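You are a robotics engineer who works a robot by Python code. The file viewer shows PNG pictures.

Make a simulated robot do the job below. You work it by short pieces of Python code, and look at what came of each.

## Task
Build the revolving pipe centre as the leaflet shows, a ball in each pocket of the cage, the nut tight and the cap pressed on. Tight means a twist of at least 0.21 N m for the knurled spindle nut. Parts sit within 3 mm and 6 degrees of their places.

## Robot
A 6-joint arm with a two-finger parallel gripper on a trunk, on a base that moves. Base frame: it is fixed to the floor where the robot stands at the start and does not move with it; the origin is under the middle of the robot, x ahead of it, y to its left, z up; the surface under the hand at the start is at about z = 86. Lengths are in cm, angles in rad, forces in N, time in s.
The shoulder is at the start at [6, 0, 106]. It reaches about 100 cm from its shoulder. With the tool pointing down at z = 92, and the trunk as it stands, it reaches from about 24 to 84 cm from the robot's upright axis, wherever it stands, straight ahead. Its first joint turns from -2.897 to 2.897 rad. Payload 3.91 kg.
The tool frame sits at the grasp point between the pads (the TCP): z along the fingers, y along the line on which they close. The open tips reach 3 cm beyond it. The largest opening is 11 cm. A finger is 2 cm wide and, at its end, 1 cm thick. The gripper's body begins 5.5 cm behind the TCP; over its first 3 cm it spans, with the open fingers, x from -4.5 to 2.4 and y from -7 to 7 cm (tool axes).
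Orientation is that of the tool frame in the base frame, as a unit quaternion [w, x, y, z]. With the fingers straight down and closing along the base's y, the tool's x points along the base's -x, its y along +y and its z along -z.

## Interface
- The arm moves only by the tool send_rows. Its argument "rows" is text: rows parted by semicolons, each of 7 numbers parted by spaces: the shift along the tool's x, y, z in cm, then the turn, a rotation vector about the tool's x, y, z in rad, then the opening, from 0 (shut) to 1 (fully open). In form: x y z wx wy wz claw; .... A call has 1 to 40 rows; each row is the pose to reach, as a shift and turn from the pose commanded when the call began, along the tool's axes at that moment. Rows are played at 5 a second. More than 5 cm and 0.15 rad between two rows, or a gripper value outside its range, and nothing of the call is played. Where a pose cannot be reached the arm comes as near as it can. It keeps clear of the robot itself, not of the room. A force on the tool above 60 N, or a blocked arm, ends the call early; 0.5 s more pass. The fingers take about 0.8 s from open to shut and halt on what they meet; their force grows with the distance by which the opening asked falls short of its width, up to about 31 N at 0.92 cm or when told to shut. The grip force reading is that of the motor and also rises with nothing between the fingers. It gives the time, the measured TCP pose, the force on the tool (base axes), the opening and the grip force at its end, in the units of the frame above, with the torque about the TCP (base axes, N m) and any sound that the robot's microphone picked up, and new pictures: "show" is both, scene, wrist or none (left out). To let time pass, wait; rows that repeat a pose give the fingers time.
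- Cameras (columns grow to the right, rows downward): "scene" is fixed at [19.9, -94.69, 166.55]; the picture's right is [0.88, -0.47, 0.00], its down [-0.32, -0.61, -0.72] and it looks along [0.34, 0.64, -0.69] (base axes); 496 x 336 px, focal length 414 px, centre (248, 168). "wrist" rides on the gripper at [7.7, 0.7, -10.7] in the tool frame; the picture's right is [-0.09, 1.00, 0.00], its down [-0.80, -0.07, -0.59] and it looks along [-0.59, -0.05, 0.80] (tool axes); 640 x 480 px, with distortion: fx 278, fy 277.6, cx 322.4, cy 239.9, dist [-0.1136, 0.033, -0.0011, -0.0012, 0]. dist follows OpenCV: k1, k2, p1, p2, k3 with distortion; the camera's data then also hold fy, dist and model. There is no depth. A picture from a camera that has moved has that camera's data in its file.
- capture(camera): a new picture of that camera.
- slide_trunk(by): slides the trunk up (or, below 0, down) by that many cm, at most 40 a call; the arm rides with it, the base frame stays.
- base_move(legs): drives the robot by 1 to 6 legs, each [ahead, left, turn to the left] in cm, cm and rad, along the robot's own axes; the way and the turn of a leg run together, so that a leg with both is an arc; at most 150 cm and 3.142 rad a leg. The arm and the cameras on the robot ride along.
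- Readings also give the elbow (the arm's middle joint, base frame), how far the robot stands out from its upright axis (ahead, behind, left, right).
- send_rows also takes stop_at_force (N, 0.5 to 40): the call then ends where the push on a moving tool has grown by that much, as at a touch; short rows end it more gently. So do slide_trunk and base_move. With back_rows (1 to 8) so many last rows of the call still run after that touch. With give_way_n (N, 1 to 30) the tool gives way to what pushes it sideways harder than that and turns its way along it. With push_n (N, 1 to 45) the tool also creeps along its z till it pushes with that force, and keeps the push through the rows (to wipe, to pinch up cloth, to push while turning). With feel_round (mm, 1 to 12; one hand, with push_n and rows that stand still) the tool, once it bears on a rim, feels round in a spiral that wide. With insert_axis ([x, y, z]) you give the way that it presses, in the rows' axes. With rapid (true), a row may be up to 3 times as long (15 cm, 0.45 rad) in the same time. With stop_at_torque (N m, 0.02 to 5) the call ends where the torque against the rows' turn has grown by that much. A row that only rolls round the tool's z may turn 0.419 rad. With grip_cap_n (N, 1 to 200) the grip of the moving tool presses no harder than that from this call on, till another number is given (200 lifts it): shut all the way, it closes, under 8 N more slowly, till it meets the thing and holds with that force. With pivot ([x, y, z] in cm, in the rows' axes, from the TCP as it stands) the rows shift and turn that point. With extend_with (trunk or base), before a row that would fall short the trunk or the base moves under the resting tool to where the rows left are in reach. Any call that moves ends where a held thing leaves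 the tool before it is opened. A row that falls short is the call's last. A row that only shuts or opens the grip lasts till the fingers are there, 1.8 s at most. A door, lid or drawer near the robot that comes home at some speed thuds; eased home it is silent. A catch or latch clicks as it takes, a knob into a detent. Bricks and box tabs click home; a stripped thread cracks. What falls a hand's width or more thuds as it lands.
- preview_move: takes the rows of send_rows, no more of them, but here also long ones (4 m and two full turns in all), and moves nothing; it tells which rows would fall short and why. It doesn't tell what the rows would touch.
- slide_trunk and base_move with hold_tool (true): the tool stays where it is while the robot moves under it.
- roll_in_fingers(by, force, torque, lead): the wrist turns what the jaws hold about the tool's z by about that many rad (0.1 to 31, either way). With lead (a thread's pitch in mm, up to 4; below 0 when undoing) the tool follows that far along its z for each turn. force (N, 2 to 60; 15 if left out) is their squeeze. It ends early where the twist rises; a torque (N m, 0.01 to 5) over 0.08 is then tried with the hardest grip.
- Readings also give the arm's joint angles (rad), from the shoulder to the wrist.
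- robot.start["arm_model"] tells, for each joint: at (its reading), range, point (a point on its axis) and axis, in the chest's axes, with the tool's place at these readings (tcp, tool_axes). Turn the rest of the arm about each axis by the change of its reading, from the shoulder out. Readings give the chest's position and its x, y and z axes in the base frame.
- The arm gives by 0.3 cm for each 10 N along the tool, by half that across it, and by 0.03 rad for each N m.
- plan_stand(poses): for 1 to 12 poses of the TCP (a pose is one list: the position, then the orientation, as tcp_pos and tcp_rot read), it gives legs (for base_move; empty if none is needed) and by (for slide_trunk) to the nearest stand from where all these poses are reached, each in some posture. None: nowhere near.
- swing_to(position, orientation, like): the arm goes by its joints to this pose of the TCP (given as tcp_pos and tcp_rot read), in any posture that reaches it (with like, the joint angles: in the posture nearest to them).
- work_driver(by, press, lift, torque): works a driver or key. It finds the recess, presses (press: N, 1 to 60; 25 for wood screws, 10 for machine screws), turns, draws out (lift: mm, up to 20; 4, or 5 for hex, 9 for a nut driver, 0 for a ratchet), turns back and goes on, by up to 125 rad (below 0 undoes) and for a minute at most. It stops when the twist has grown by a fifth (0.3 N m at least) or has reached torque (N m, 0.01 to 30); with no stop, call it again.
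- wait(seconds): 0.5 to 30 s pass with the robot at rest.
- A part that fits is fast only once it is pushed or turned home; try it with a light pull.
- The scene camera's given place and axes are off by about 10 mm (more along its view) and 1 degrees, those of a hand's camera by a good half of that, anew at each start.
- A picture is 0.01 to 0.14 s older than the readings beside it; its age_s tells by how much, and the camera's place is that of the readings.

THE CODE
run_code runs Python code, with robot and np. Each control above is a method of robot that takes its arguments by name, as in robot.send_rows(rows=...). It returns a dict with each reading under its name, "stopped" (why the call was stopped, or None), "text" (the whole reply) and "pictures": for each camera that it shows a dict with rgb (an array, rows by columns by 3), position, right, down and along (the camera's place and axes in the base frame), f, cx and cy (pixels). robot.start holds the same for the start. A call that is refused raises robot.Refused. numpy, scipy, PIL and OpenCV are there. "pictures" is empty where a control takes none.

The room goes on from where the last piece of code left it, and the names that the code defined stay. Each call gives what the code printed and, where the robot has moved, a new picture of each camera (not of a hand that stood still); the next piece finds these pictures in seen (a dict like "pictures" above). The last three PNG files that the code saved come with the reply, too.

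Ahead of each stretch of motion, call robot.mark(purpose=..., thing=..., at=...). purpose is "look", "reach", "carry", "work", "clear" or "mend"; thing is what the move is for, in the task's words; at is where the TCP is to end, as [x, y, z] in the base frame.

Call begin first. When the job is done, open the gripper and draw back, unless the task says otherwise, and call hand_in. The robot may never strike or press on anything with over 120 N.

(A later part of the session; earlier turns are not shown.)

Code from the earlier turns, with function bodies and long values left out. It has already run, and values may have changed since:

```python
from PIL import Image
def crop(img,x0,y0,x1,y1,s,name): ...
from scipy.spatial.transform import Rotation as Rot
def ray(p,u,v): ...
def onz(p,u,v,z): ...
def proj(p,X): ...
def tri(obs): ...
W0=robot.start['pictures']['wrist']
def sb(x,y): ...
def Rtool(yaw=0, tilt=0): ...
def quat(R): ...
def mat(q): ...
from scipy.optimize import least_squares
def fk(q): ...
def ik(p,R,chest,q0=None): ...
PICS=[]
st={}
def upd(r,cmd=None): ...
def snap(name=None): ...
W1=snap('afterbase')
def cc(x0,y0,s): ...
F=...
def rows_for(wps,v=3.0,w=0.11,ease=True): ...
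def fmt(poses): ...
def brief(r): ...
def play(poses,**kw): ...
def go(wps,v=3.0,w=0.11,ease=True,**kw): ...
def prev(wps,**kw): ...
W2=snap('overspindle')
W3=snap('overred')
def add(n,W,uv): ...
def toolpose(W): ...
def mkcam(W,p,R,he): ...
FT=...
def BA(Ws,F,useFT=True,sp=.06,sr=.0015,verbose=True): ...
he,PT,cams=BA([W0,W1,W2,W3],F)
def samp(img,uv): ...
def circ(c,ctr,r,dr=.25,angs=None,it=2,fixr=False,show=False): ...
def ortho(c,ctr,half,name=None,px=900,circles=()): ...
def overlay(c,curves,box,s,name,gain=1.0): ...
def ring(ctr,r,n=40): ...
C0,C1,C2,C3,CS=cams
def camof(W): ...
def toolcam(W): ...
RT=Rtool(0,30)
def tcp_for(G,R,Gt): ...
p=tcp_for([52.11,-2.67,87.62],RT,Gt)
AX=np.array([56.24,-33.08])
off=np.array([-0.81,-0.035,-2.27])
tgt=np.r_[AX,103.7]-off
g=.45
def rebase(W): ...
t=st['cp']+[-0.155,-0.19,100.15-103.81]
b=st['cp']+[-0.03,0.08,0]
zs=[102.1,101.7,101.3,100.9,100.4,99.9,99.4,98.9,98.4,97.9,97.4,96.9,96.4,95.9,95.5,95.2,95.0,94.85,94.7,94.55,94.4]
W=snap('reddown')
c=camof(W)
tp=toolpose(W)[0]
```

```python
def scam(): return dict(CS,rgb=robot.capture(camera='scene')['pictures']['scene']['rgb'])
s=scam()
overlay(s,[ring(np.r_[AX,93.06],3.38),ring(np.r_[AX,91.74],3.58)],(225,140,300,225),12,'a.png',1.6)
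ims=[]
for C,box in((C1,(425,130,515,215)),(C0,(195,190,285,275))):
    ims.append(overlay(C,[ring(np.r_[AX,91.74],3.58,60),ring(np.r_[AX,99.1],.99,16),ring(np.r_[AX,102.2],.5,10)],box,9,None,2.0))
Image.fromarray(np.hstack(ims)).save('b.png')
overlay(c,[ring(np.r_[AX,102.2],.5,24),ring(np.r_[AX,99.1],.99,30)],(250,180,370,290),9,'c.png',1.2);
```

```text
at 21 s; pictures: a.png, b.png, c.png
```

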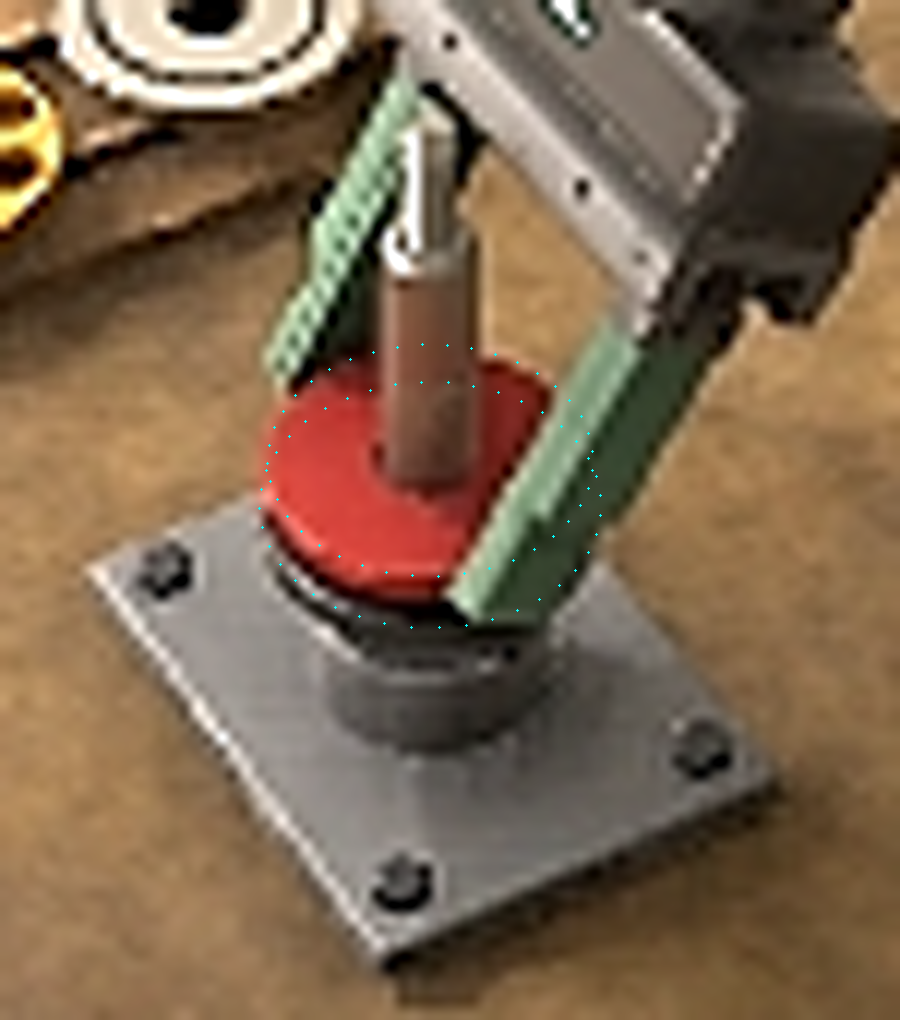

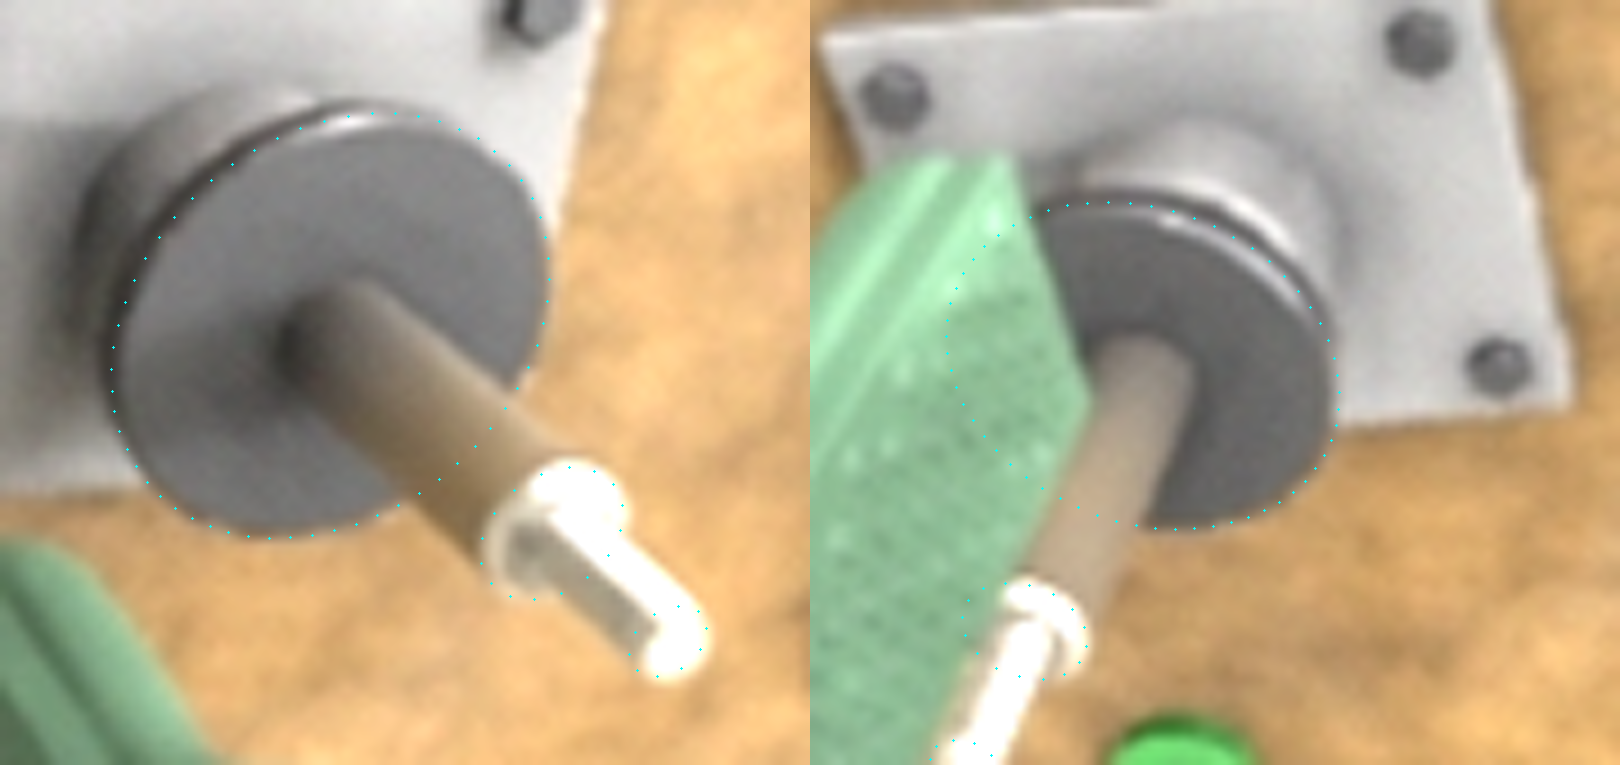

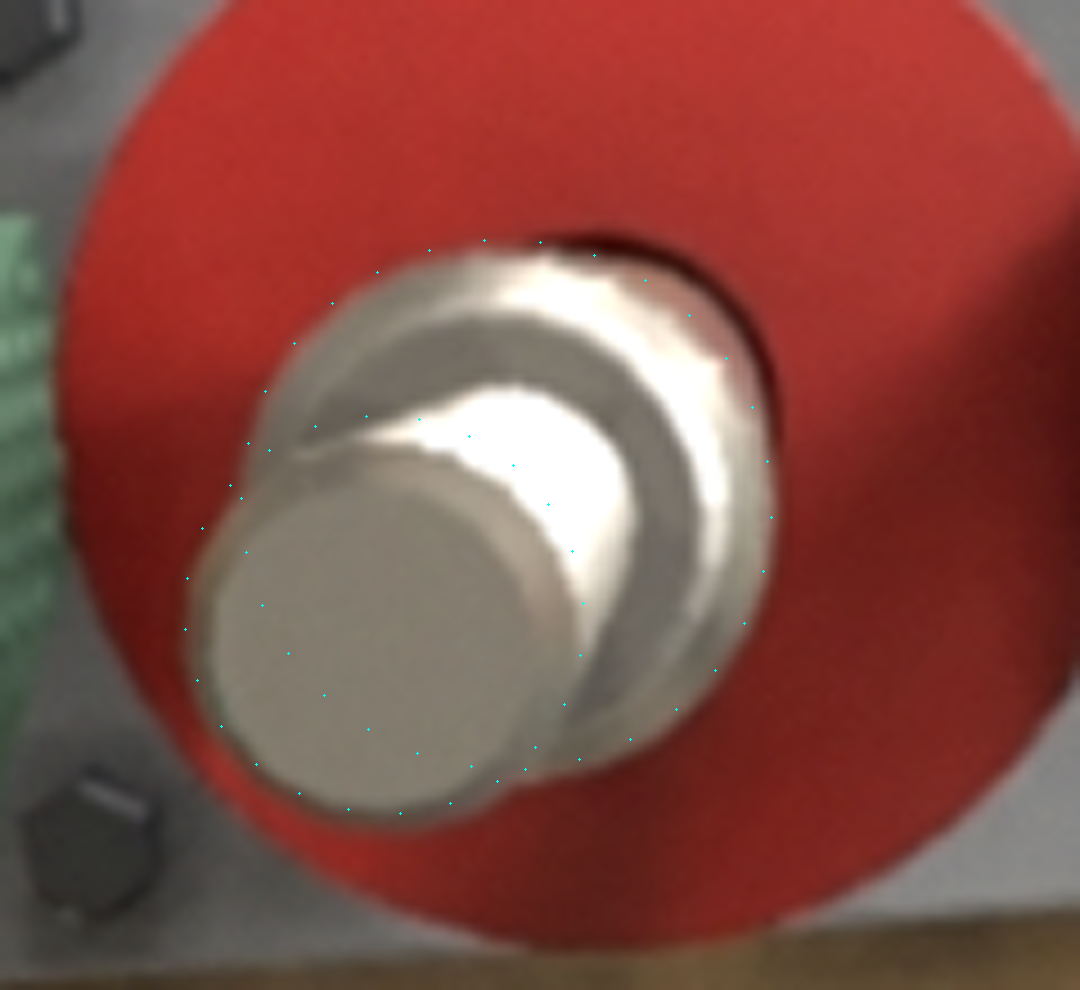

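```python
b=st['cp']+[0.06,0.02,0]
r=play([(np.r_[b[:2],z],RT,g) for z in (95.2,95.1,95.0,94.9,94.8,94.7)],stop_at_force=5)
W=snap('reddown2');c=camof(W);tp=toolpose(W)[0];print(tp,st['cp'])
print('held',circ(c,tp+off,3.38,.3))
```

```text
{'stopped': "stopped in row 3: the force on the tool changed by as much as was asked; the commanded pose now lies on the row's line, as far along as the tool got", 'clock': 22.2, 'tcp_pos': [56.98, -33.02, 95.32], 'wrist_force': [0.8, -0.6, 0.5], 'ft_torque': [-0.03, -0.06, 0.0], 'grip_width': 6.67, 'grip_force': 30.5}
  >> joints allow a turn about the tool's z of: [2.793, -3.142]
  >> stopped in row 3: the force on the tool changed by as much as was asked; the commanded pose now lies on the row's line, as far along as the tool got
[ 56.985 -33.049  95.328] [ 56.98 -33.02  95.32]
held (array([ 56.182, -33.091,  93.058]), 3.363, 0.013, 71)
at 22 s; pictures: scene, wrist
```

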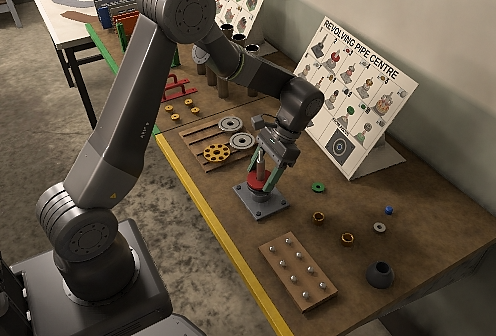

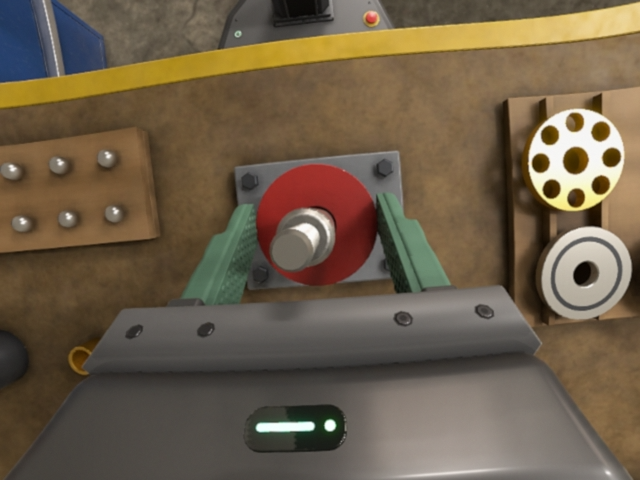

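```python
p0=st['cp'].copy()
R20=Rtool(20,30)
offG=lambda R: R@np.array([-0.45,0,2.56])
pr=np.array([61.79,-12.55,87.66])-offG(R20)
robot.mark(purpose='clear',thing='red washer',at=(p0+[4.5,0,3]).tolist())
r=play([(p0,RT,.74)])
W=snap('redreleased')
robot.mark(purpose='reach',thing='lower race',at=pr.tolist())
r=go([(p0+[1.2,0,1.6],RT,.76),(p0+[4.8,0.5,3.2],RT,.76),(p0+[5.5,5,3],Rtool(5,30),.76),(pr+[0,-4,5.2],R20,.74),(pr+[0,0,3.2],R20,.73)],v=2.6)
W4=snap('race1hover');c=camof(W4);tp=toolpose(W4)[0];print(tp,st['cp'])
print(circ(c,PT['race1'],3.75,.3),circ(c,PT['race1'],1.03,.2))
s=scam();overlay(s,[ring(np.r_[AX,92.35],3.38)],(225,140,300,225),10,'a.png',1.6);
```

```text
{'stopped': None, 'clock': 23.0, 'tcp_pos': [57.02, -33.02, 95.31], 'wrist_force': [-0.8, 0.1, -0.3], 'ft_torque': [0.01, 0.02, -0.01], 'grip_width': 8.2, 'grip_force': 0.1}
  >> joints allow a turn about the tool's z of: [2.793, -3.142]
{'stopped': None, 'clock': 25.9, 'tcp_pos': [62.71, -12.11, 93.38], 'wrist_force': [0.2, 0.1, -0.1], 'ft_torque': [-0.03, 0.0, 0.04], 'grip_width': 8.03, 'grip_force': 0.0}
  >> joints allow a turn about the tool's z of: [2.793, -3.142]
[ 62.711 -12.241  93.387] [ 62.627 -12.246  93.302]
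(array([ 61.94 , -12.598,  87.951]), 3.742, 0.013, 72) (array([ 61.934, -12.594,  87.951]), 0.998, 0.004, 72)
at 26 s; pictures: scene, wrist, a.png
```

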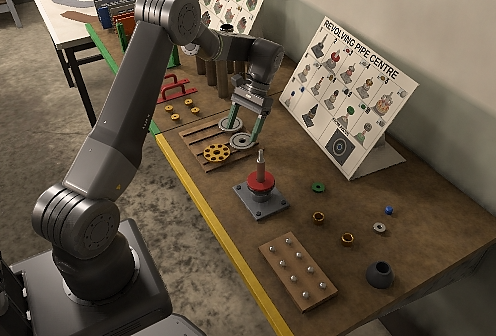

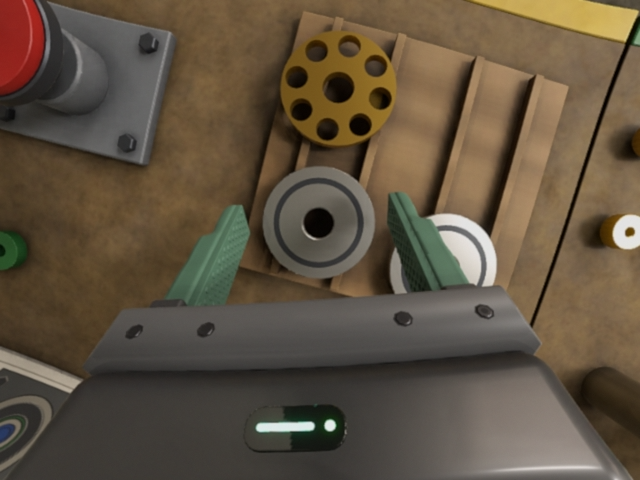

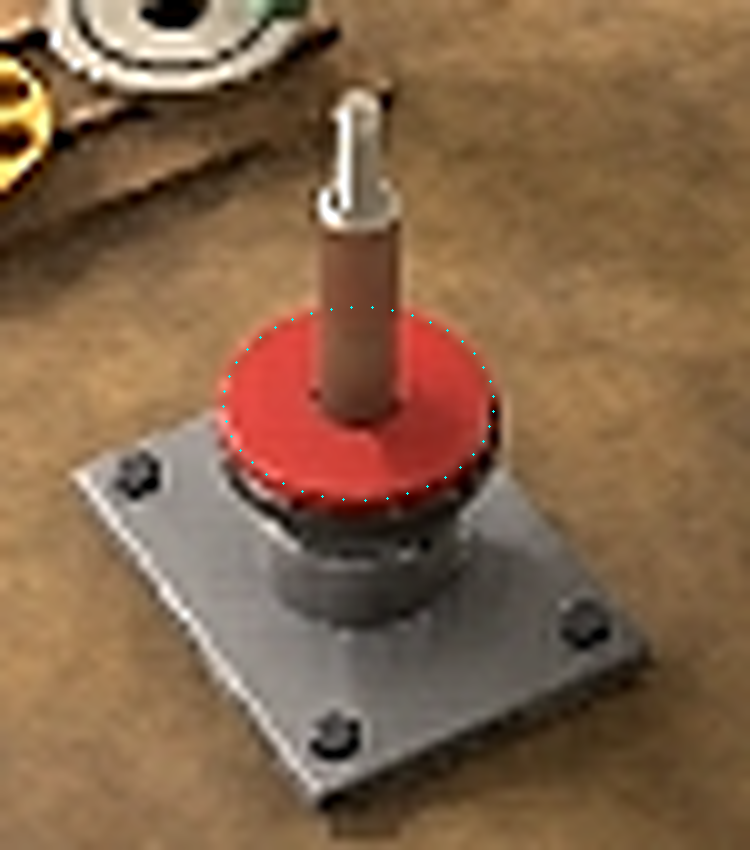

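```python
byname={p['name']:p for p in PICS}
for n in('reddown2','redreleased'):
    c=camof(byname[n]);o=circ(c,np.r_[AX,93.06],3.3,.25,angs=np.r_[120:240:4,-50:0:4]);print(n,o,c['position'],'top z',c['position'][2]-(c['position'][2]-93.06)*3.38/o[1])
def cobs(c,X,r,dr,thr=.025):
    try: ctr,rr,e,n=circ(c,X,r,dr,it=3)
    except Exception: return None
    if e>thr or n<62 or abs(rr-r)>.1*r+.03: return None
    uv=proj(c,ctr)[0]
    if not(5<uv[0]<635 and 5<uv[1]<475): return None
    return uv
cg=PT['cage']
for i in range(3,8):
    a=np.arctan2(*(PT['pk0']-cg)[[1,0]])+i*np.pi/4;PT['pk%d'%i]=cg+2.8*np.array([np.cos(a),np.sin(a),0])
RAD={'cage':(.97,.2),'race1':(3.745,.25),'race2':(3.745,.25),**{'pk%d'%i:(.71,.22) for i in range(8)},**{'k%d'%i:(1.25,.3) for i in(0,2,3)},**{'b%d'%i:(.6,.2) for i in range(8)}}
new=[byname[n] for n in('redopen','redhover','redhover2','reddown2','race1hover')]
allW=[W0,W1,W2,W3]+new
F2={n:list(v) for n,v in F.items()}
for W in allW:
    c=cams[[id(x) for x in allW].index(id(W))] if not any(W is x for x in new) else camof(W)
    got=[]
    for n,(r_,dr) in RAD.items():
        if n[0]=='b' and (W is W0 or W is W1): continue
        if n[0]=='k': continue
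        u=proj(c,PT[n])[0]
        if not(10<u[0]<630 and 10<u[1]<300): continue
        uv=cobs(c,PT[n],r_,dr)
        if uv is not None:
            F2[n]=[o for o in F2.get(n,[]) if o[0] is not W]+[(W,*uv)];got.append(n)
    print(W.get('name'),got)
crop(W4['rgb'],0,0,200,200,6,'a.png');crop(byname['reddown2']['rgb'],220,140,420,310,6,'b.png');crop(byname['redopen']['rgb'],480,120,640,320,6,'c.png')
```

```text
reddown2 (array([ 56.181, -33.101,  93.06 ]), 3.362, 0.01, 43) [ 55.51  -32.077 108.331] top z 92.97823948022082
redreleased (array([ 56.206, -33.073,  93.06 ]), 3.275, 0.013, 43) [ 55.567 -32.06  108.285] top z 92.57187509434156
None ['cage', 'race1', 'pk0', 'pk1', 'pk2', 'pk3', 'pk4', 'pk5', 'pk6', 'pk7']
afterbase ['cage', 'race1', 'pk0', 'pk1', 'pk2', 'pk3', 'pk4', 'pk5', 'pk6', 'pk7']
overspindle ['cage', 'race1', 'race2', 'pk0', 'pk1', 'pk2', 'pk3', 'pk4', 'pk5', 'pk6', 'pk7', 'b0', 'b1', 'b4', 'b5', 'b6']
overred ['pk0', 'pk1', 'pk2']
redopen ['cage', 'pk0', 'pk1', 'pk2', 'pk3', 'pk6', 'pk7']
redhover ['cage', 'race1', 'race2', 'pk0', 'pk1', 'pk2', 'pk3', 'pk4', 'pk5', 'pk6', 'pk7', 'b2', 'b4']
redhover2 ['cage', 'race1', 'race2', 'pk0', 'pk1', 'pk2', 'pk3', 'pk4', 'pk5', 'pk6', 'pk7', 'b0', 'b1', 'b4', 'b6']
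reddown2 ['cage', 'race1', 'pk0', 'pk1', 'pk2', 'pk3', 'pk4', 'pk5', 'pk6', 'pk7', 'b1', 'b4', 'b6']
race1hover ['cage', 'race1', 'race2', 'pk0', 'pk1', 'pk2', 'pk3', 'pk4', 'pk5', 'pk6', 'pk7']
at 26 s; pictures: a.png, b.png, c.png
```

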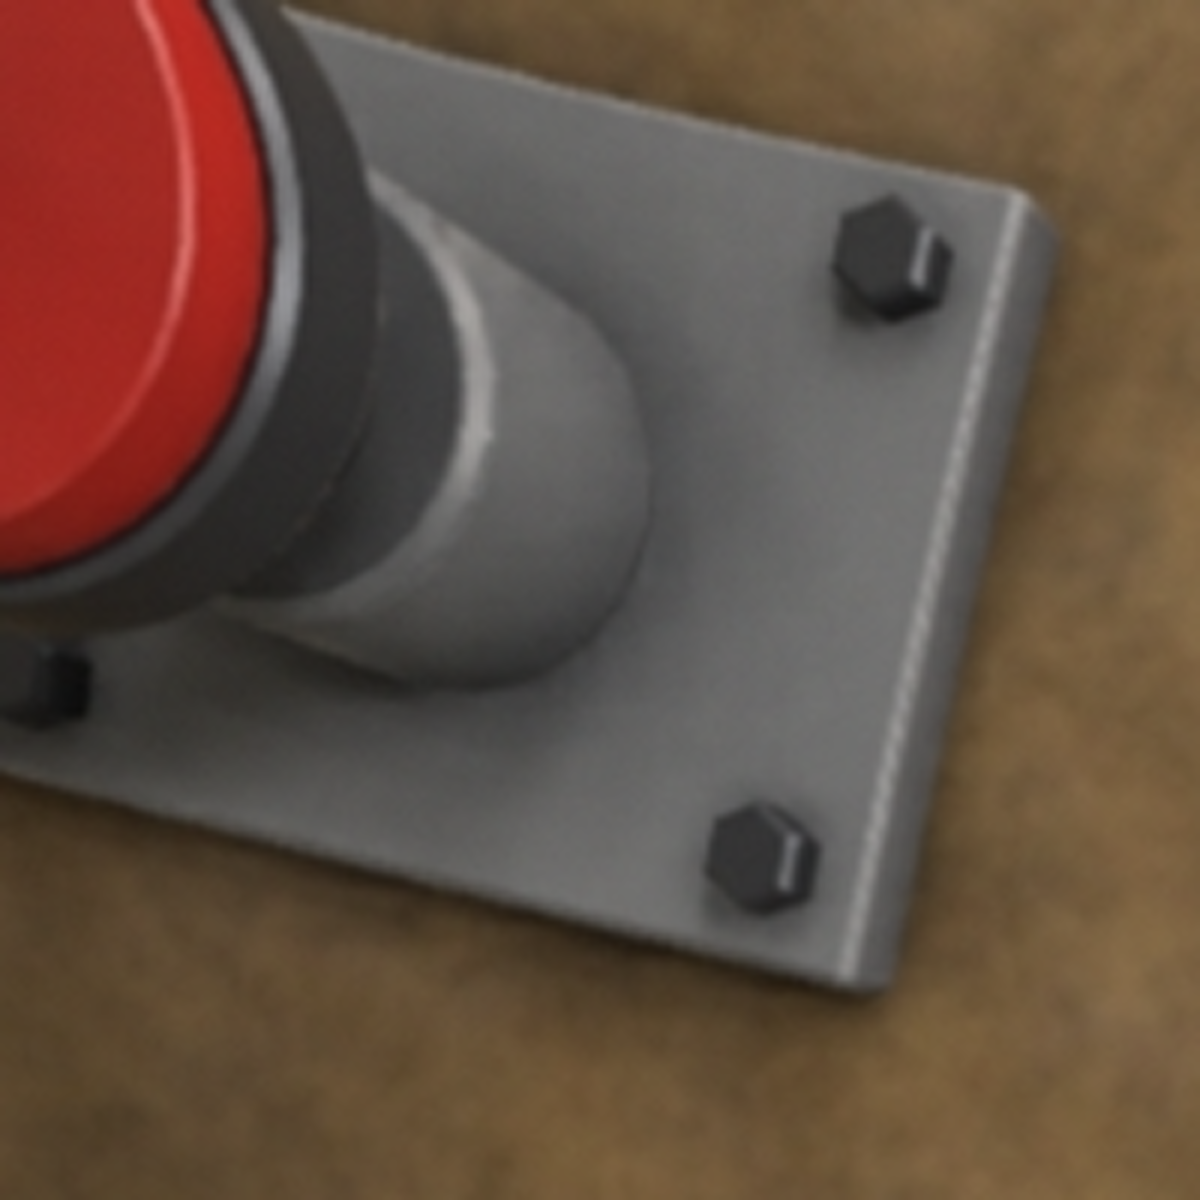

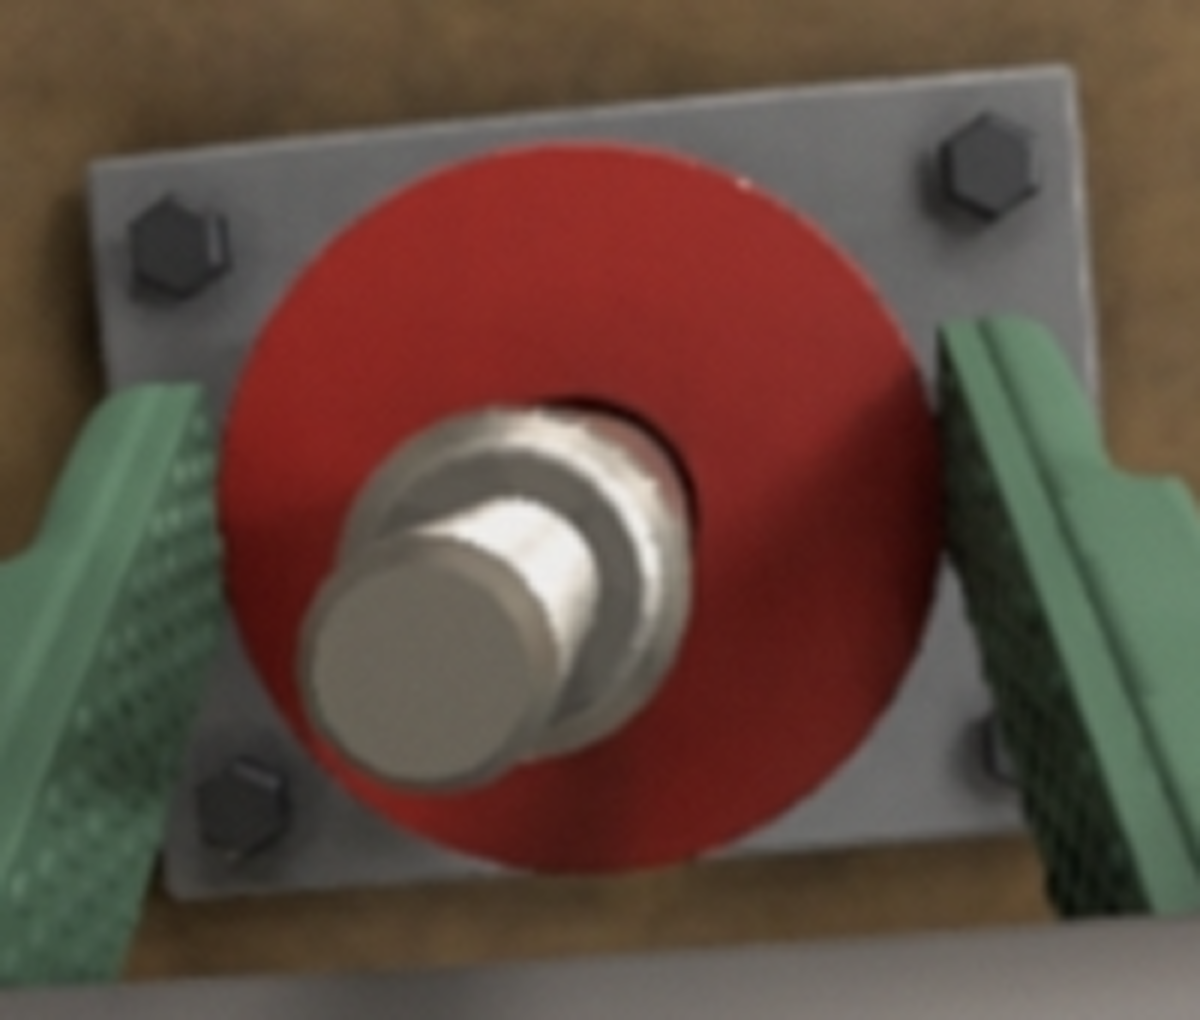

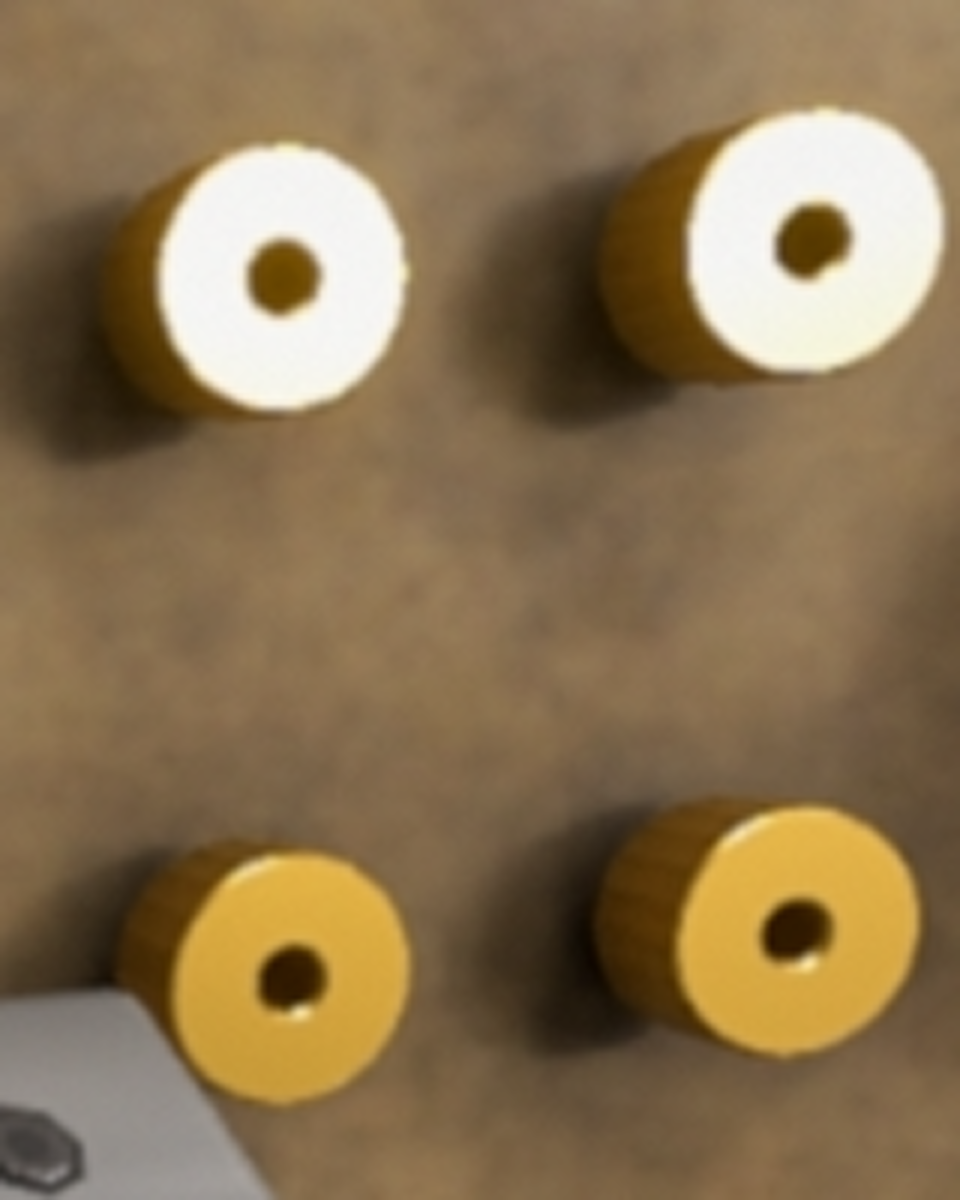

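```python
def add2(n,W,uv): F2.setdefault(n,[]).append((W,*uv))
a=cc(0,0,6)
for n,xy in dict(bolt1=(875,252),bolt3=(749,851),pc1=(1020,190),pc3=(846,985)).items(): add2(n,W4,a(*xy))
a=cc(220,140,6)
for n,xy in dict(bolt0=(170,243),bolt1=(988,160),bolt2=(238,811),pc0=(89,162),pc1=(1073,65),pc2=(168,901),tip=(423,675)).items(): add2(n,byname['reddown2'],a(*xy))
a=cc(480,120,6)
for n,xy in dict(k0=(284,279),k1=(815,242),k2=(293,980),k3=(798,933)).items(): add2(n,byname['redopen'],a(*xy))
F2['flange']=[]
he_,PT_,cams_=BA(allW,F2,useFT=False)
print({n:PT_[n] for n in('cage','race1','tip','b0','b7','bolt0')})
he_,PT_,cams_=BA(allW,F2)
for n in PT_: print(n,PT_[n])
```

```text
he [ 0.309  0.477 -0.181  0.005  0.006  0.003] [0.15  0.196 0.13  0.003 0.001 0.001]
scene [-0.175 -1.221  0.425  0.005  0.016 -0.013] ft [-0. -0.]
[[-0.021 -0.035 -0.042  0.     0.001  0.002]
 [ 0.012 -0.03   0.019 -0.001  0.     0.   ]
 [ 0.014 -0.007  0.015 -0.     0.     0.001]
 [ 0.037  0.009  0.033  0.001 -0.     0.   ]
 [ 0.014 -0.02   0.015 -0.001  0.     0.001]
 [-0.052  0.017 -0.034  0.     0.    -0.002]
 [-0.006  0.034  0.045 -0.001  0.001 -0.   ]
 [ 0.023  0.022 -0.028  0.    -0.001 -0.001]
 [-0.022  0.012 -0.025  0.001 -0.    -0.002]]
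[0.21, 0.17, 0.17, 0.12, 0.04, 0.06, 0.08, 0.18, 0.17, 0.23, 0.0]
{'cage': array([ 53.154, -13.388,  88.548]), 'race1': array([ 61.965, -12.321,  88.467]), 'tip': array([ 56.354, -32.834, 102.807]), 'b0': array([ 49.904, -49.355,  88.42 ]), 'b7': array([ 54.384, -62.541,  88.374]), 'bolt0': array([ 52.74 , -38.165,  87.491])}
he [0.119 0.252 0.203 0.009 0.006 0.002] [0.042 0.025 0.075 0.002 0.001 0.001]
scene [ 0.12  -1.353  0.074  0.005  0.02  -0.012] ft [-0.061 -0.088]
[[-0.094 -0.039 -0.018 -0.     0.001  0.002]
 [-0.057 -0.004  0.012 -0.001  0.001  0.   ]
 [ 0.085 -0.001 -0.    -0.    -0.     0.   ]
 [ 0.057 -0.012  0.038  0.    -0.     0.   ]
 [ 0.013 -0.046  0.03  -0.001  0.     0.001]
 [-0.004  0.022 -0.039  0.     0.    -0.002]
 [ 0.034  0.039  0.043 -0.001  0.    -0.   ]
 [ 0.043  0.026 -0.023  0.    -0.001 -0.001]
 [-0.1    0.016 -0.043  0.001 -0.    -0.002]]
[0.21, 0.17, 0.17, 0.12, 0.04, 0.05, 0.09, 0.18, 0.18, 0.23, 0.25]
b0 [ 49.83  -49.556  88.05 ]
b1 [ 49.837 -53.95   88.073]
b2 [ 49.879 -58.375  87.998]
b3 [ 49.931 -62.75   87.961]
b4 [ 54.183 -49.55   88.04 ]
b5 [ 54.209 -53.919  88.042]
b6 [ 54.24  -58.317  88.085]
b7 [ 54.307 -62.722  87.991]
cage [ 53.066 -13.628  88.15 ]
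race1 [ 61.869 -12.559  88.034]
race2 [62.564 -3.504 88.018]
red [52.172 -2.632 87.893]
tip [ 56.321 -33.054 102.387]
bolt0 [ 52.656 -38.381  87.108]
bolt1 [ 52.535 -27.979  87.07 ]
bolt2 [ 60.052 -38.258  87.099]
pc0 [ 51.379 -39.53   86.545]
pc1 [ 51.279 -26.696  86.66 ]
green [ 71.169 -37.801  86.556]
cone [ 67.042 -66.174  89.848]
bush1 [ 64.644 -46.833  87.675]
bush2 [ 66.667 -55.353  87.715]
nut [ 75.847 -56.224  86.915]
cap [ 81.464 -53.205  87.313]
bc0 [ 47.68  -65.124  87.362]
bc1 [ 56.622 -65.081  87.351]
tc0 [ 47.704 -17.652  86.415]
bolt3 [ 59.897 -27.911  87.081]
pc2 [ 61.291 -39.452  86.813]
pc3 [ 61.156 -26.575  86.693]
shoulder [ 56.287 -33.054  99.184]
tc1 [47.503  2.27  86.504]
pk0 [ 50.273 -13.653  88.138]
pk1 [ 51.11  -15.617  88.142]
pk2 [ 53.092 -16.417  88.148]
k0 [49.396  9.647 87.138]
k1 [49.337 15.149 87.17 ]
k2 [56.397  9.733 87.127]
k3 [56.319 15.145 87.239]
h1 [61.026 22.366 86.077]
pk3 [ 55.057 -15.58   88.144]
pk4 [ 55.854 -13.603  88.152]
pk5 [ 55.019 -11.631  88.154]
pk6 [ 53.035 -10.835  88.154]
pk7 [ 51.071 -11.669  88.143]
at 26 s; pictures: none, as the robot has not moved
```

```python
FT=[((a,b,g_*1.013),uv) for (a,b,g_),uv in FT]
he,PT,cams=BA(allW,F2,verbose=False);C0,C1,C2,C3=cams[:4];CS=cams[-1]
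print(he);print({n:PT[n] for n in('cage','race1','race2','red','tip','shoulder','b0','tc0','tc1')})
c=camof(byname['redreleased']);o=circ(c,np.r_[PT['tip'][:2],93.06],3.3,.25,angs=np.r_[120:240:4,-50:0:4]);print(o,'red top z',c['position'][2]-(c['position'][2]-93.06)*3.38/o[1])
AX=(PT['tip'][:2]+PT['shoulder'][:2])/2;print(AX)
c=camof(W4);o=circ(c,PT['race1'],3.75,.3);print(o)
rebase(W4)
pr=o[0]-[0,0,.3]-offG(R20);print(pr)
robot.mark(purpose='reach',thing='lower race',at=pr.tolist())
r=go([(pr+[0,0,1.6],R20,.73),(pr,R20,.73)],v=1.0,stop_at_force=6)
W=snap('race1open');c=camof(W);tp=toolpose(W)[0];o=circ(c,PT['race1'],3.75,.3);print(tp,o,R20.T@(o[0]-[0,0,.3]-tp))
```

```text
[0.242 0.262 0.082 0.007 0.006 0.002]
{'cage': array([ 53.059, -13.615,  88.308]), 'race1': array([ 61.864, -12.546,  88.209]), 'race2': array([62.56 , -3.487, 88.193]), 'red': array([52.165, -2.615, 88.05 ]), 'tip': array([ 56.288, -33.044, 102.548]), 'shoulder': array([ 56.26 , -33.043,  99.342]), 'b0': array([ 49.822, -49.548,  88.196]), 'tc0': array([ 47.7  , -17.638,  86.56 ]), 'tc1': array([47.498,  2.288, 86.652])}
(array([ 56.224, -33.077,  93.06 ]), 3.321, 0.015, 43) red top z 92.78576196269383
[ 56.274 -33.043]
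(array([ 61.956, -12.575,  88.209]), 3.733, 0.014, 72)
[ 62.793 -12.271  90.351]
{'stopped': None, 'clock': 27.6, 'tcp_pos': [62.81, -12.25, 90.14], 'wrist_force': [-1.1, 0.6, 0.4], 'ft_torque': [-0.01, 0.01, -0.03], 'grip_width': 8.03, 'grip_force': 0.0}
  >> joints allow a turn about the tool's z of: [2.793, -3.142]
[ 62.768 -12.274  90.141] (array([ 61.817, -12.465,  88.209]), 3.706, 0.014, 71) [-0.286  0.145  2.412]
at 28 s; pictures: scene, wrist
```

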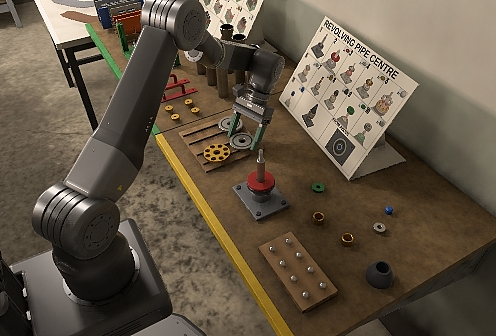

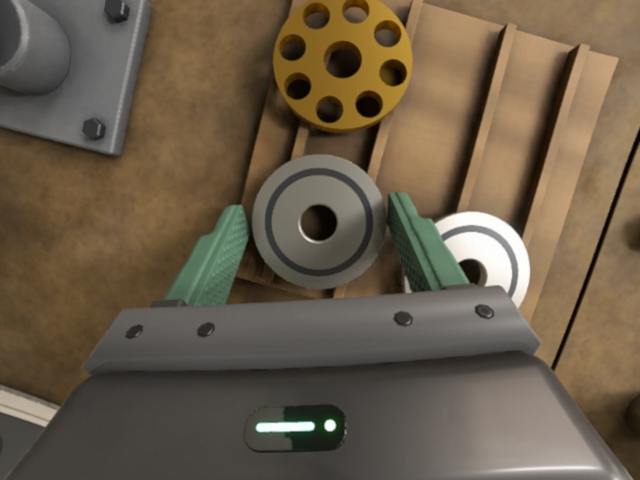

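```python
p=st['cp']+R20@np.array([0,.1,0])
g=.52
r=play([(p,R20,.71),(p,R20,g)])
W=snap('race1held');c=camof(W);tp=toolpose(W)[0]
def heldoff(W,rad,zoff,dr=.3,angs=None):
    """top centre of a held round part from the TCP (base axes), depth from its known radius"""
    c=camof(W);tp=toolpose(W)[0];o=circ(c,tp+zoff,rad,dr,angs=angs,it=3)
    X=c['position']+(o[0]-c['position'])*rad/o[1];return X-tp,o
off,o=heldoff(W,3.745,np.array([-.9,-.3,-2.1]));print(off,o)
assert 7.1<r['grip_width']<7.6
tgt=np.r_[AX,102.6]-off
robot.mark(purpose='carry',thing='lower race',at=(np.r_[AX,93.4]-off).tolist())
r=go([(p+[0,0,3],R20,g),(p+[-1,-4,10],R20,g),([58.8,-23.5,107.2],R20,g),(tgt+[.2,1.5,2.6],R20,g),(tgt+[0,0,1.8],R20,g),(tgt,R20,g)],v=2.6)
W=snap('race1hover2');c=camof(W);tp=toolpose(W)[0];print(tp,st['cp'])
off2,o=heldoff(W,3.745,off);print(off2,o,circ(c,tp+off2,1.03,.2))
print('shoulder',circ(c,np.r_[AX,99.3],.99,.2),'stud',circ(c,np.r_[AX,102.45],.48,.15))
ortho(c,np.r_[AX,99.3],1.8,'a.png');
```

```text
{'stopped': None, 'clock': 28.2, 'tcp_pos': [62.76, -12.19, 90.15], 'wrist_force': [-0.5, 0.1, 0.6], 'ft_torque': [0.04, 0.03, -0.01], 'grip_width': 7.43, 'grip_force': 30.8}
  >> joints allow a turn about the tool's z of: [2.793, -3.142]
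[-0.805 -0.296 -2.075] (array([ 61.909, -12.515,  88.122]), 3.751, 0.015, 72)
{'stopped': None, 'clock': 31.4, 'tcp_pos': [56.91, -32.86, 104.44], 'wrist_force': [-0.9, 0.1, -2.6], 'ft_torque': [-0.05, -0.02, -0.01], 'grip_width': 7.43, 'grip_force': 31.5}
  >> joints allow a turn about the tool's z of: [2.967, -2.793]
[ 56.88  -32.894 104.41 ] [ 57.079 -32.748 104.675]
[-0.806 -0.295 -2.043] (array([ 56.075, -33.191, 102.335]), 3.753, 0.018, 69) (array([ 56.115, -33.31 , 102.368]), 0.905, 0.026, 68)
shoulder (array([ 56.183, -33.14 ,  99.3  ]), 0.946, 0.038, 62) stud (array([ 56.136, -33.084, 102.45 ]), 0.475, 0.023, 72)
at 31 s; pictures: scene, wrist, a.png
```

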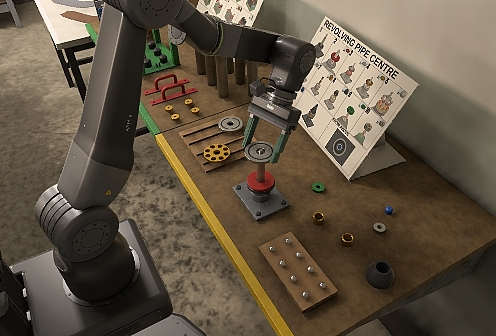

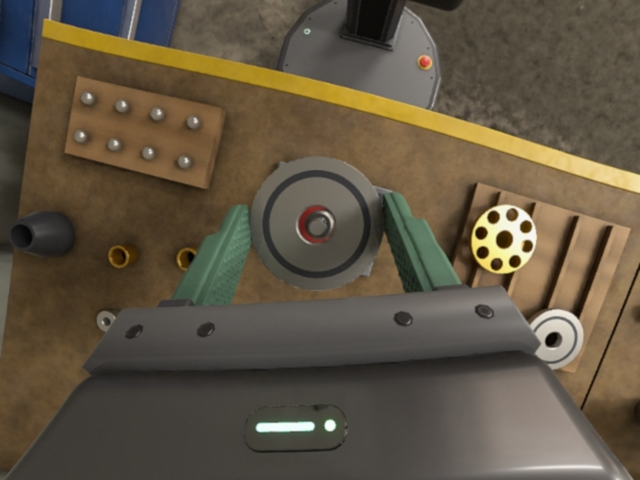

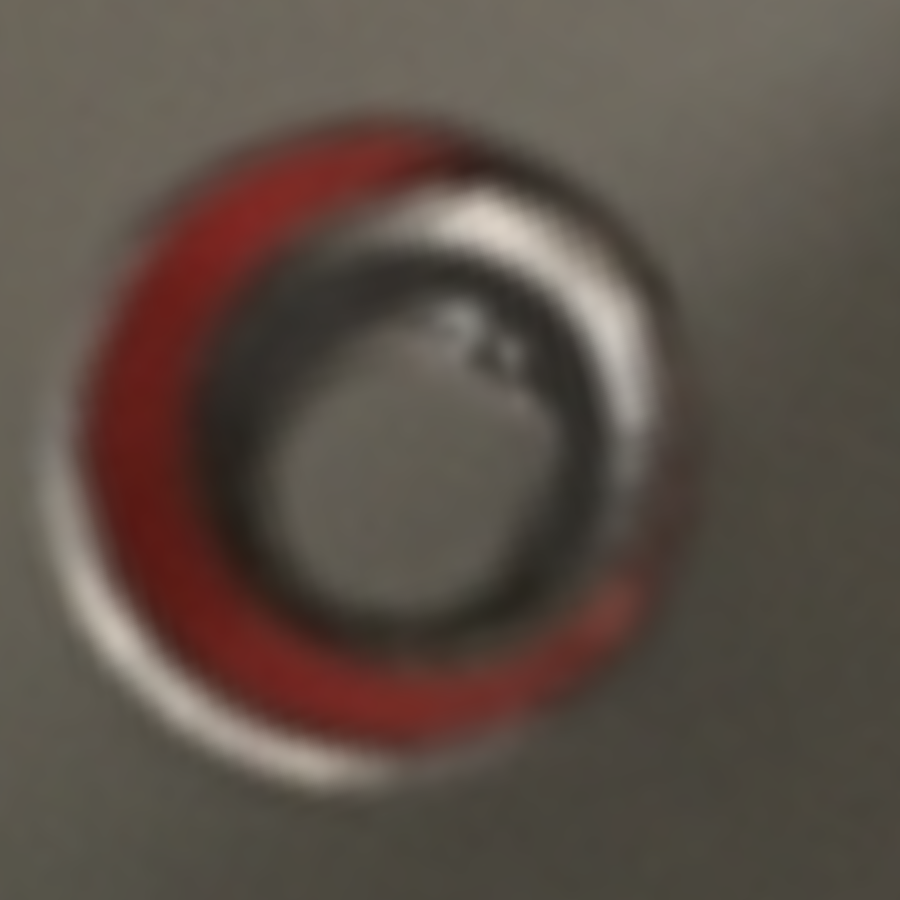

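```python
def locate(W,names=None,verbose=True):
    p,R=toolpose(W);c=mkcam(W,p,R,he)
    for it in range(2):
        X=[];U=[];got=[]
        for n in (names or LM):
            u=proj(c,PT[n])[0]
            if not(10<u[0]<630 and 10<u[1]<330): continue
            uv=cobs(c,PT[n],*RAD[n],thr=.03)
            if uv is not None: X.append(PT[n]);U.append(uv);got.append(n)
        if not X: break
        def f(x):
            c_=mkcam(W,p+x[:3],Rot.from_rotvec(x[3:]).as_matrix()@R,he)
            return np.r_[((proj(c_,X)-U)/.3).ravel(),x[:3]/.1,x[3:]/.0015]
        s=least_squares(f,np.zeros(6),loss='soft_l1');c=mkcam(W,p+s.x[:3],Rot.from_rotvec(s.x[3:]).as_matrix()@R,he)
    if X:
        if verbose: print('locate',got,s.x,'rms px',round(float(np.std(s.fun[:-6]))*.3,2))
        return p+s.x[:3],Rot.from_rotvec(s.x[3:]).as_matrix()@R,c
    return p,R,c
LM=['cage','race2']+['pk%d'%i for i in range(8)]+['b%d'%i for i in range(8)]
pt,Rt,c=locate(W);print(pt,Rot.from_matrix(Rt@st['cR'].T).as_rotvec())
st['cp']=pt.copy()
b=st['cp']+[0.09,0.10,0];zend=93.38-off2[2];print(zend)
def down(b,R,g,z0,zs_slow,zend,v=.5,**kw):
    zs=list(np.arange(z0-v,zend+.45,-v))+[zend+.35,zend+.2,zend+.08,zend-.04,zend-.16,zend-.28,zend-.4]
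    return play([(np.r_[b[:2],z],R,g) for z in zs],**kw)
r=down(b,R20,g,b[2],None,zend,stop_at_force=8)
W=snap('race1down');pt,Rt,c=locate(W);print(pt,heldoff(W,3.745,off2))
```

```text
locate ['cage', 'pk0', 'pk1', 'pk2', 'pk3', 'pk4', 'pk5', 'pk6', 'pk7', 'b0', 'b1', 'b2', 'b4', 'b5', 'b7'] [ 0.05   0.046 -0.041 -0.001  0.    -0.002] rms px 0.12
[ 56.929 -32.849 104.369] [ 0.002  0.004 -0.005]
95.42289169946476
{'stopped': "stopped in row 23: the force on the tool changed by as much as was asked; the commanded pose now lies on the row's line, as far along as the tool got", 'clock': 36.9, 'tcp_pos': [57.2, -32.71, 95.37], 'wrist_force': [-3.8, -0.3, 0.2], 'ft_torque': [-0.05, 0.02, 0.05], 'grip_width': 7.43, 'grip_force': 31.1}
  >> joints allow a turn about the tool's z of: [2.967, -2.793]
  >> stopped in row 23: the force on the tool changed by as much as was asked; the commanded pose now lies on the row's line, as far along as the tool got
locate ['cage', 'pk0', 'pk1', 'pk2', 'pk3', 'pk4', 'pk5', 'pk6', 'pk7', 'b0', 'b1', 'b2', 'b4', 'b5', 'b6'] [-0.032 -0.025  0.047  0.    -0.001  0.   ] rms px 0.28
[ 57.147 -32.755  95.407] (array([-0.813, -0.3  , -2.051]), (array([ 56.367, -33.029,  93.317]), 3.743, 0.043, 67))
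at 37 s; pictures: scene, wrist
```

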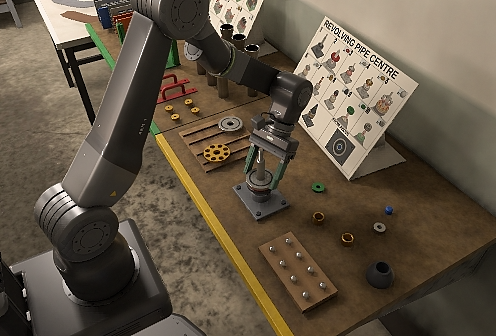

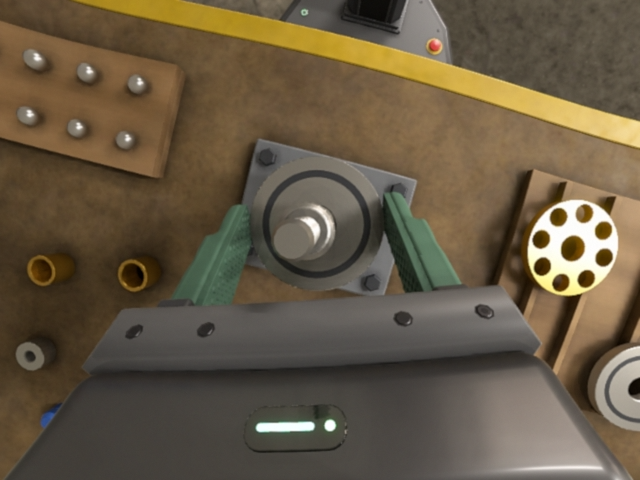

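```python
st['cp']=pt.copy();p0=st['cp'].copy()
hx=lambda yaw: np.array([np.cos(np.radians(yaw)),np.sin(np.radians(yaw)),0])
Gc=np.array([-0.47,0,2.66])   # shallow grip: finger corner about 0.53 below the mid plane
print('corner below G',(RT@(np.array([-1,0,3])-Gc)))
pc=PT['cage']-[0,0,.37]-RT@Gc
robot.mark(purpose='clear',thing='lower race',at=(p0+hx(20)*4.8+[0,0,3.2]).tolist())
r=play([(p0-[.06,0,0],R20,.77)])
robot.mark(purpose='reach',thing='cage',at=pc.tolist())
r=go([(p0+hx(20)*1.2+[0,0,1.6],R20,.78),(p0+hx(20)*4.8+[0,0,3.2],R20,.78),([61.8,-26,98.4],Rtool(14,30),.78),([59.5,-20.5,97],Rtool(6,30),.78),(pc+[1,-1.5,4.5],RT,.78),(pc+[0,0,2.8],RT,.78)],v=2.6)
W=snap('cagehover');pt,Rt,c=locate(W);print(pt,st['cp'],Rot.from_matrix(Rt@st['cR'].T).as_rotvec())
print(circ(c,PT['cage'],3.75,.3),circ(c,PT['cage'],.97,.2))
```

```text
corner below G [ 0.289  0.    -0.559]
{'stopped': None, 'clock': 37.5, 'tcp_pos': [57.11, -32.63, 95.25], 'wrist_force': [-0.3, -0.6, 0.2], 'ft_torque': [0.01, -0.01, 0.0], 'grip_width': 8.47, 'grip_force': 0.0}
  >> joints allow a turn about the tool's z of: [2.967, -2.793]
{'stopped': None, 'clock': 40.4, 'tcp_pos': [53.96, -13.44, 93.2], 'wrist_force': [0.4, 0.0, 0.5], 'ft_torque': [0.01, -0.02, 0.01], 'grip_width': 8.55, 'grip_force': 0.1}
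  >> joints allow a turn about the tool's z of: [2.443, -3.316]
locate ['cage', 'pk0', 'pk1', 'pk2', 'pk3', 'pk4', 'pk5', 'pk6', 'pk7'] [ 0.024 -0.132 -0.054  0.    -0.    -0.   ] rms px 0.21
[ 53.976 -13.529  93.226] [ 53.982 -13.615  93.276] [-0.006 -0.006  0.002]
(array([ 53.069, -13.618,  88.308]), 3.743, 0.013, 72) (array([ 53.043, -13.582,  88.308]), 0.98, 0.009, 72)
at 40 s; pictures: scene, wrist
```

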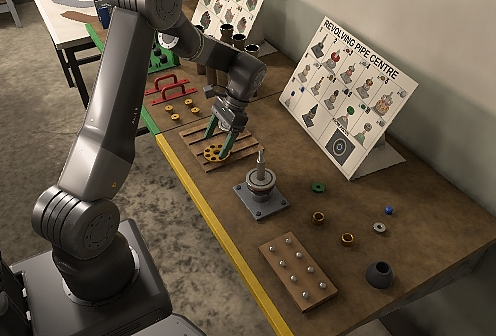

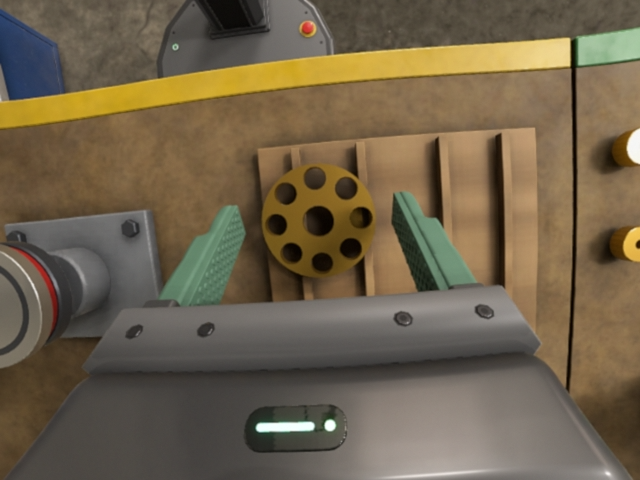

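```python
def play(poses,**kw):
    p_prev=st['cp'].copy()
    r=robot.send_rows(rows=fmt(poses),**kw)
    free=not any(k in kw for k in('push_n','give_way_n','feel_round'))
    upd(r,(poses[-1][0].copy(),poses[-1][1].copy()) if free else None)
    st['g']=poses[-1][2]
    if r.get('stopped') and free and np.allclose(poses[0][1],poses[-1][1]):
        P=[p_prev]+[x[0] for x in poses];S=np.vstack([np.linspace(P[i],P[i+1],30) for i in range(len(poses))])
        st['cp']=S[np.linalg.norm(S-st['p'],axis=1).argmin()].copy();st['cR']=poses[-1][1].copy()
    brief(r);return r
def brief(r):
    print({k:r[k] for k in ['stopped','clock','tcp_pos','wrist_force','ft_torque','grip_width','grip_force'] if k in r})
    known=('clock','tcp_pos','tcp_rot','wrist_force','ft_torque','grip_width','grip_force','joint angles','elbow','trunk travel','robot x','stands out','chest','joints allow','stopped in')
    for l in r['text'].split('\n'):
        if not l.startswith(known): print('  >>',l)
st['cp']=pt.copy();st['cR']=Rt.copy()
g=.52
robot.mark(purpose='reach',thing='cage',at=pc.tolist())
r=play([(pc+[0,0,2.1],RT,.77),(pc+[0,0,1.0],RT,.76),(pc+[0,0,.3],RT,.75),(pc,RT,.74),(pc,RT,.73),(pc,RT,g)])
W=snap('cageheld');pt,Rt,c=locate(W);print(pt,pc)
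off,o=heldoff(W,3.745,np.array([-.9,0,-2.2]));print(off,o)
```

```text
{'stopped': None, 'clock': 42.2, 'tcp_pos': [54.06, -13.61, 90.49], 'wrist_force': [-0.6, -0.2, 0.8], 'ft_torque': [-0.02, 0.0, -0.01], 'grip_width': 7.43, 'grip_force': 30.9}
  >> mean force: [-0.06, -0.08, 0.22]
locate ['cage', 'pk0', 'pk1', 'pk2', 'pk3', 'pk4', 'pk5', 'pk6', 'pk7'] [ 0.005  0.044 -0.003  0.    -0.     0.   ] rms px 0.47
[ 54.043 -13.588  90.494] [ 53.982 -13.615  90.476]
[-0.969 -0.029 -2.151] (array([ 53.071, -13.663,  88.297]), 3.757, 0.015, 71)
at 42 s; pictures: scene, wrist
```

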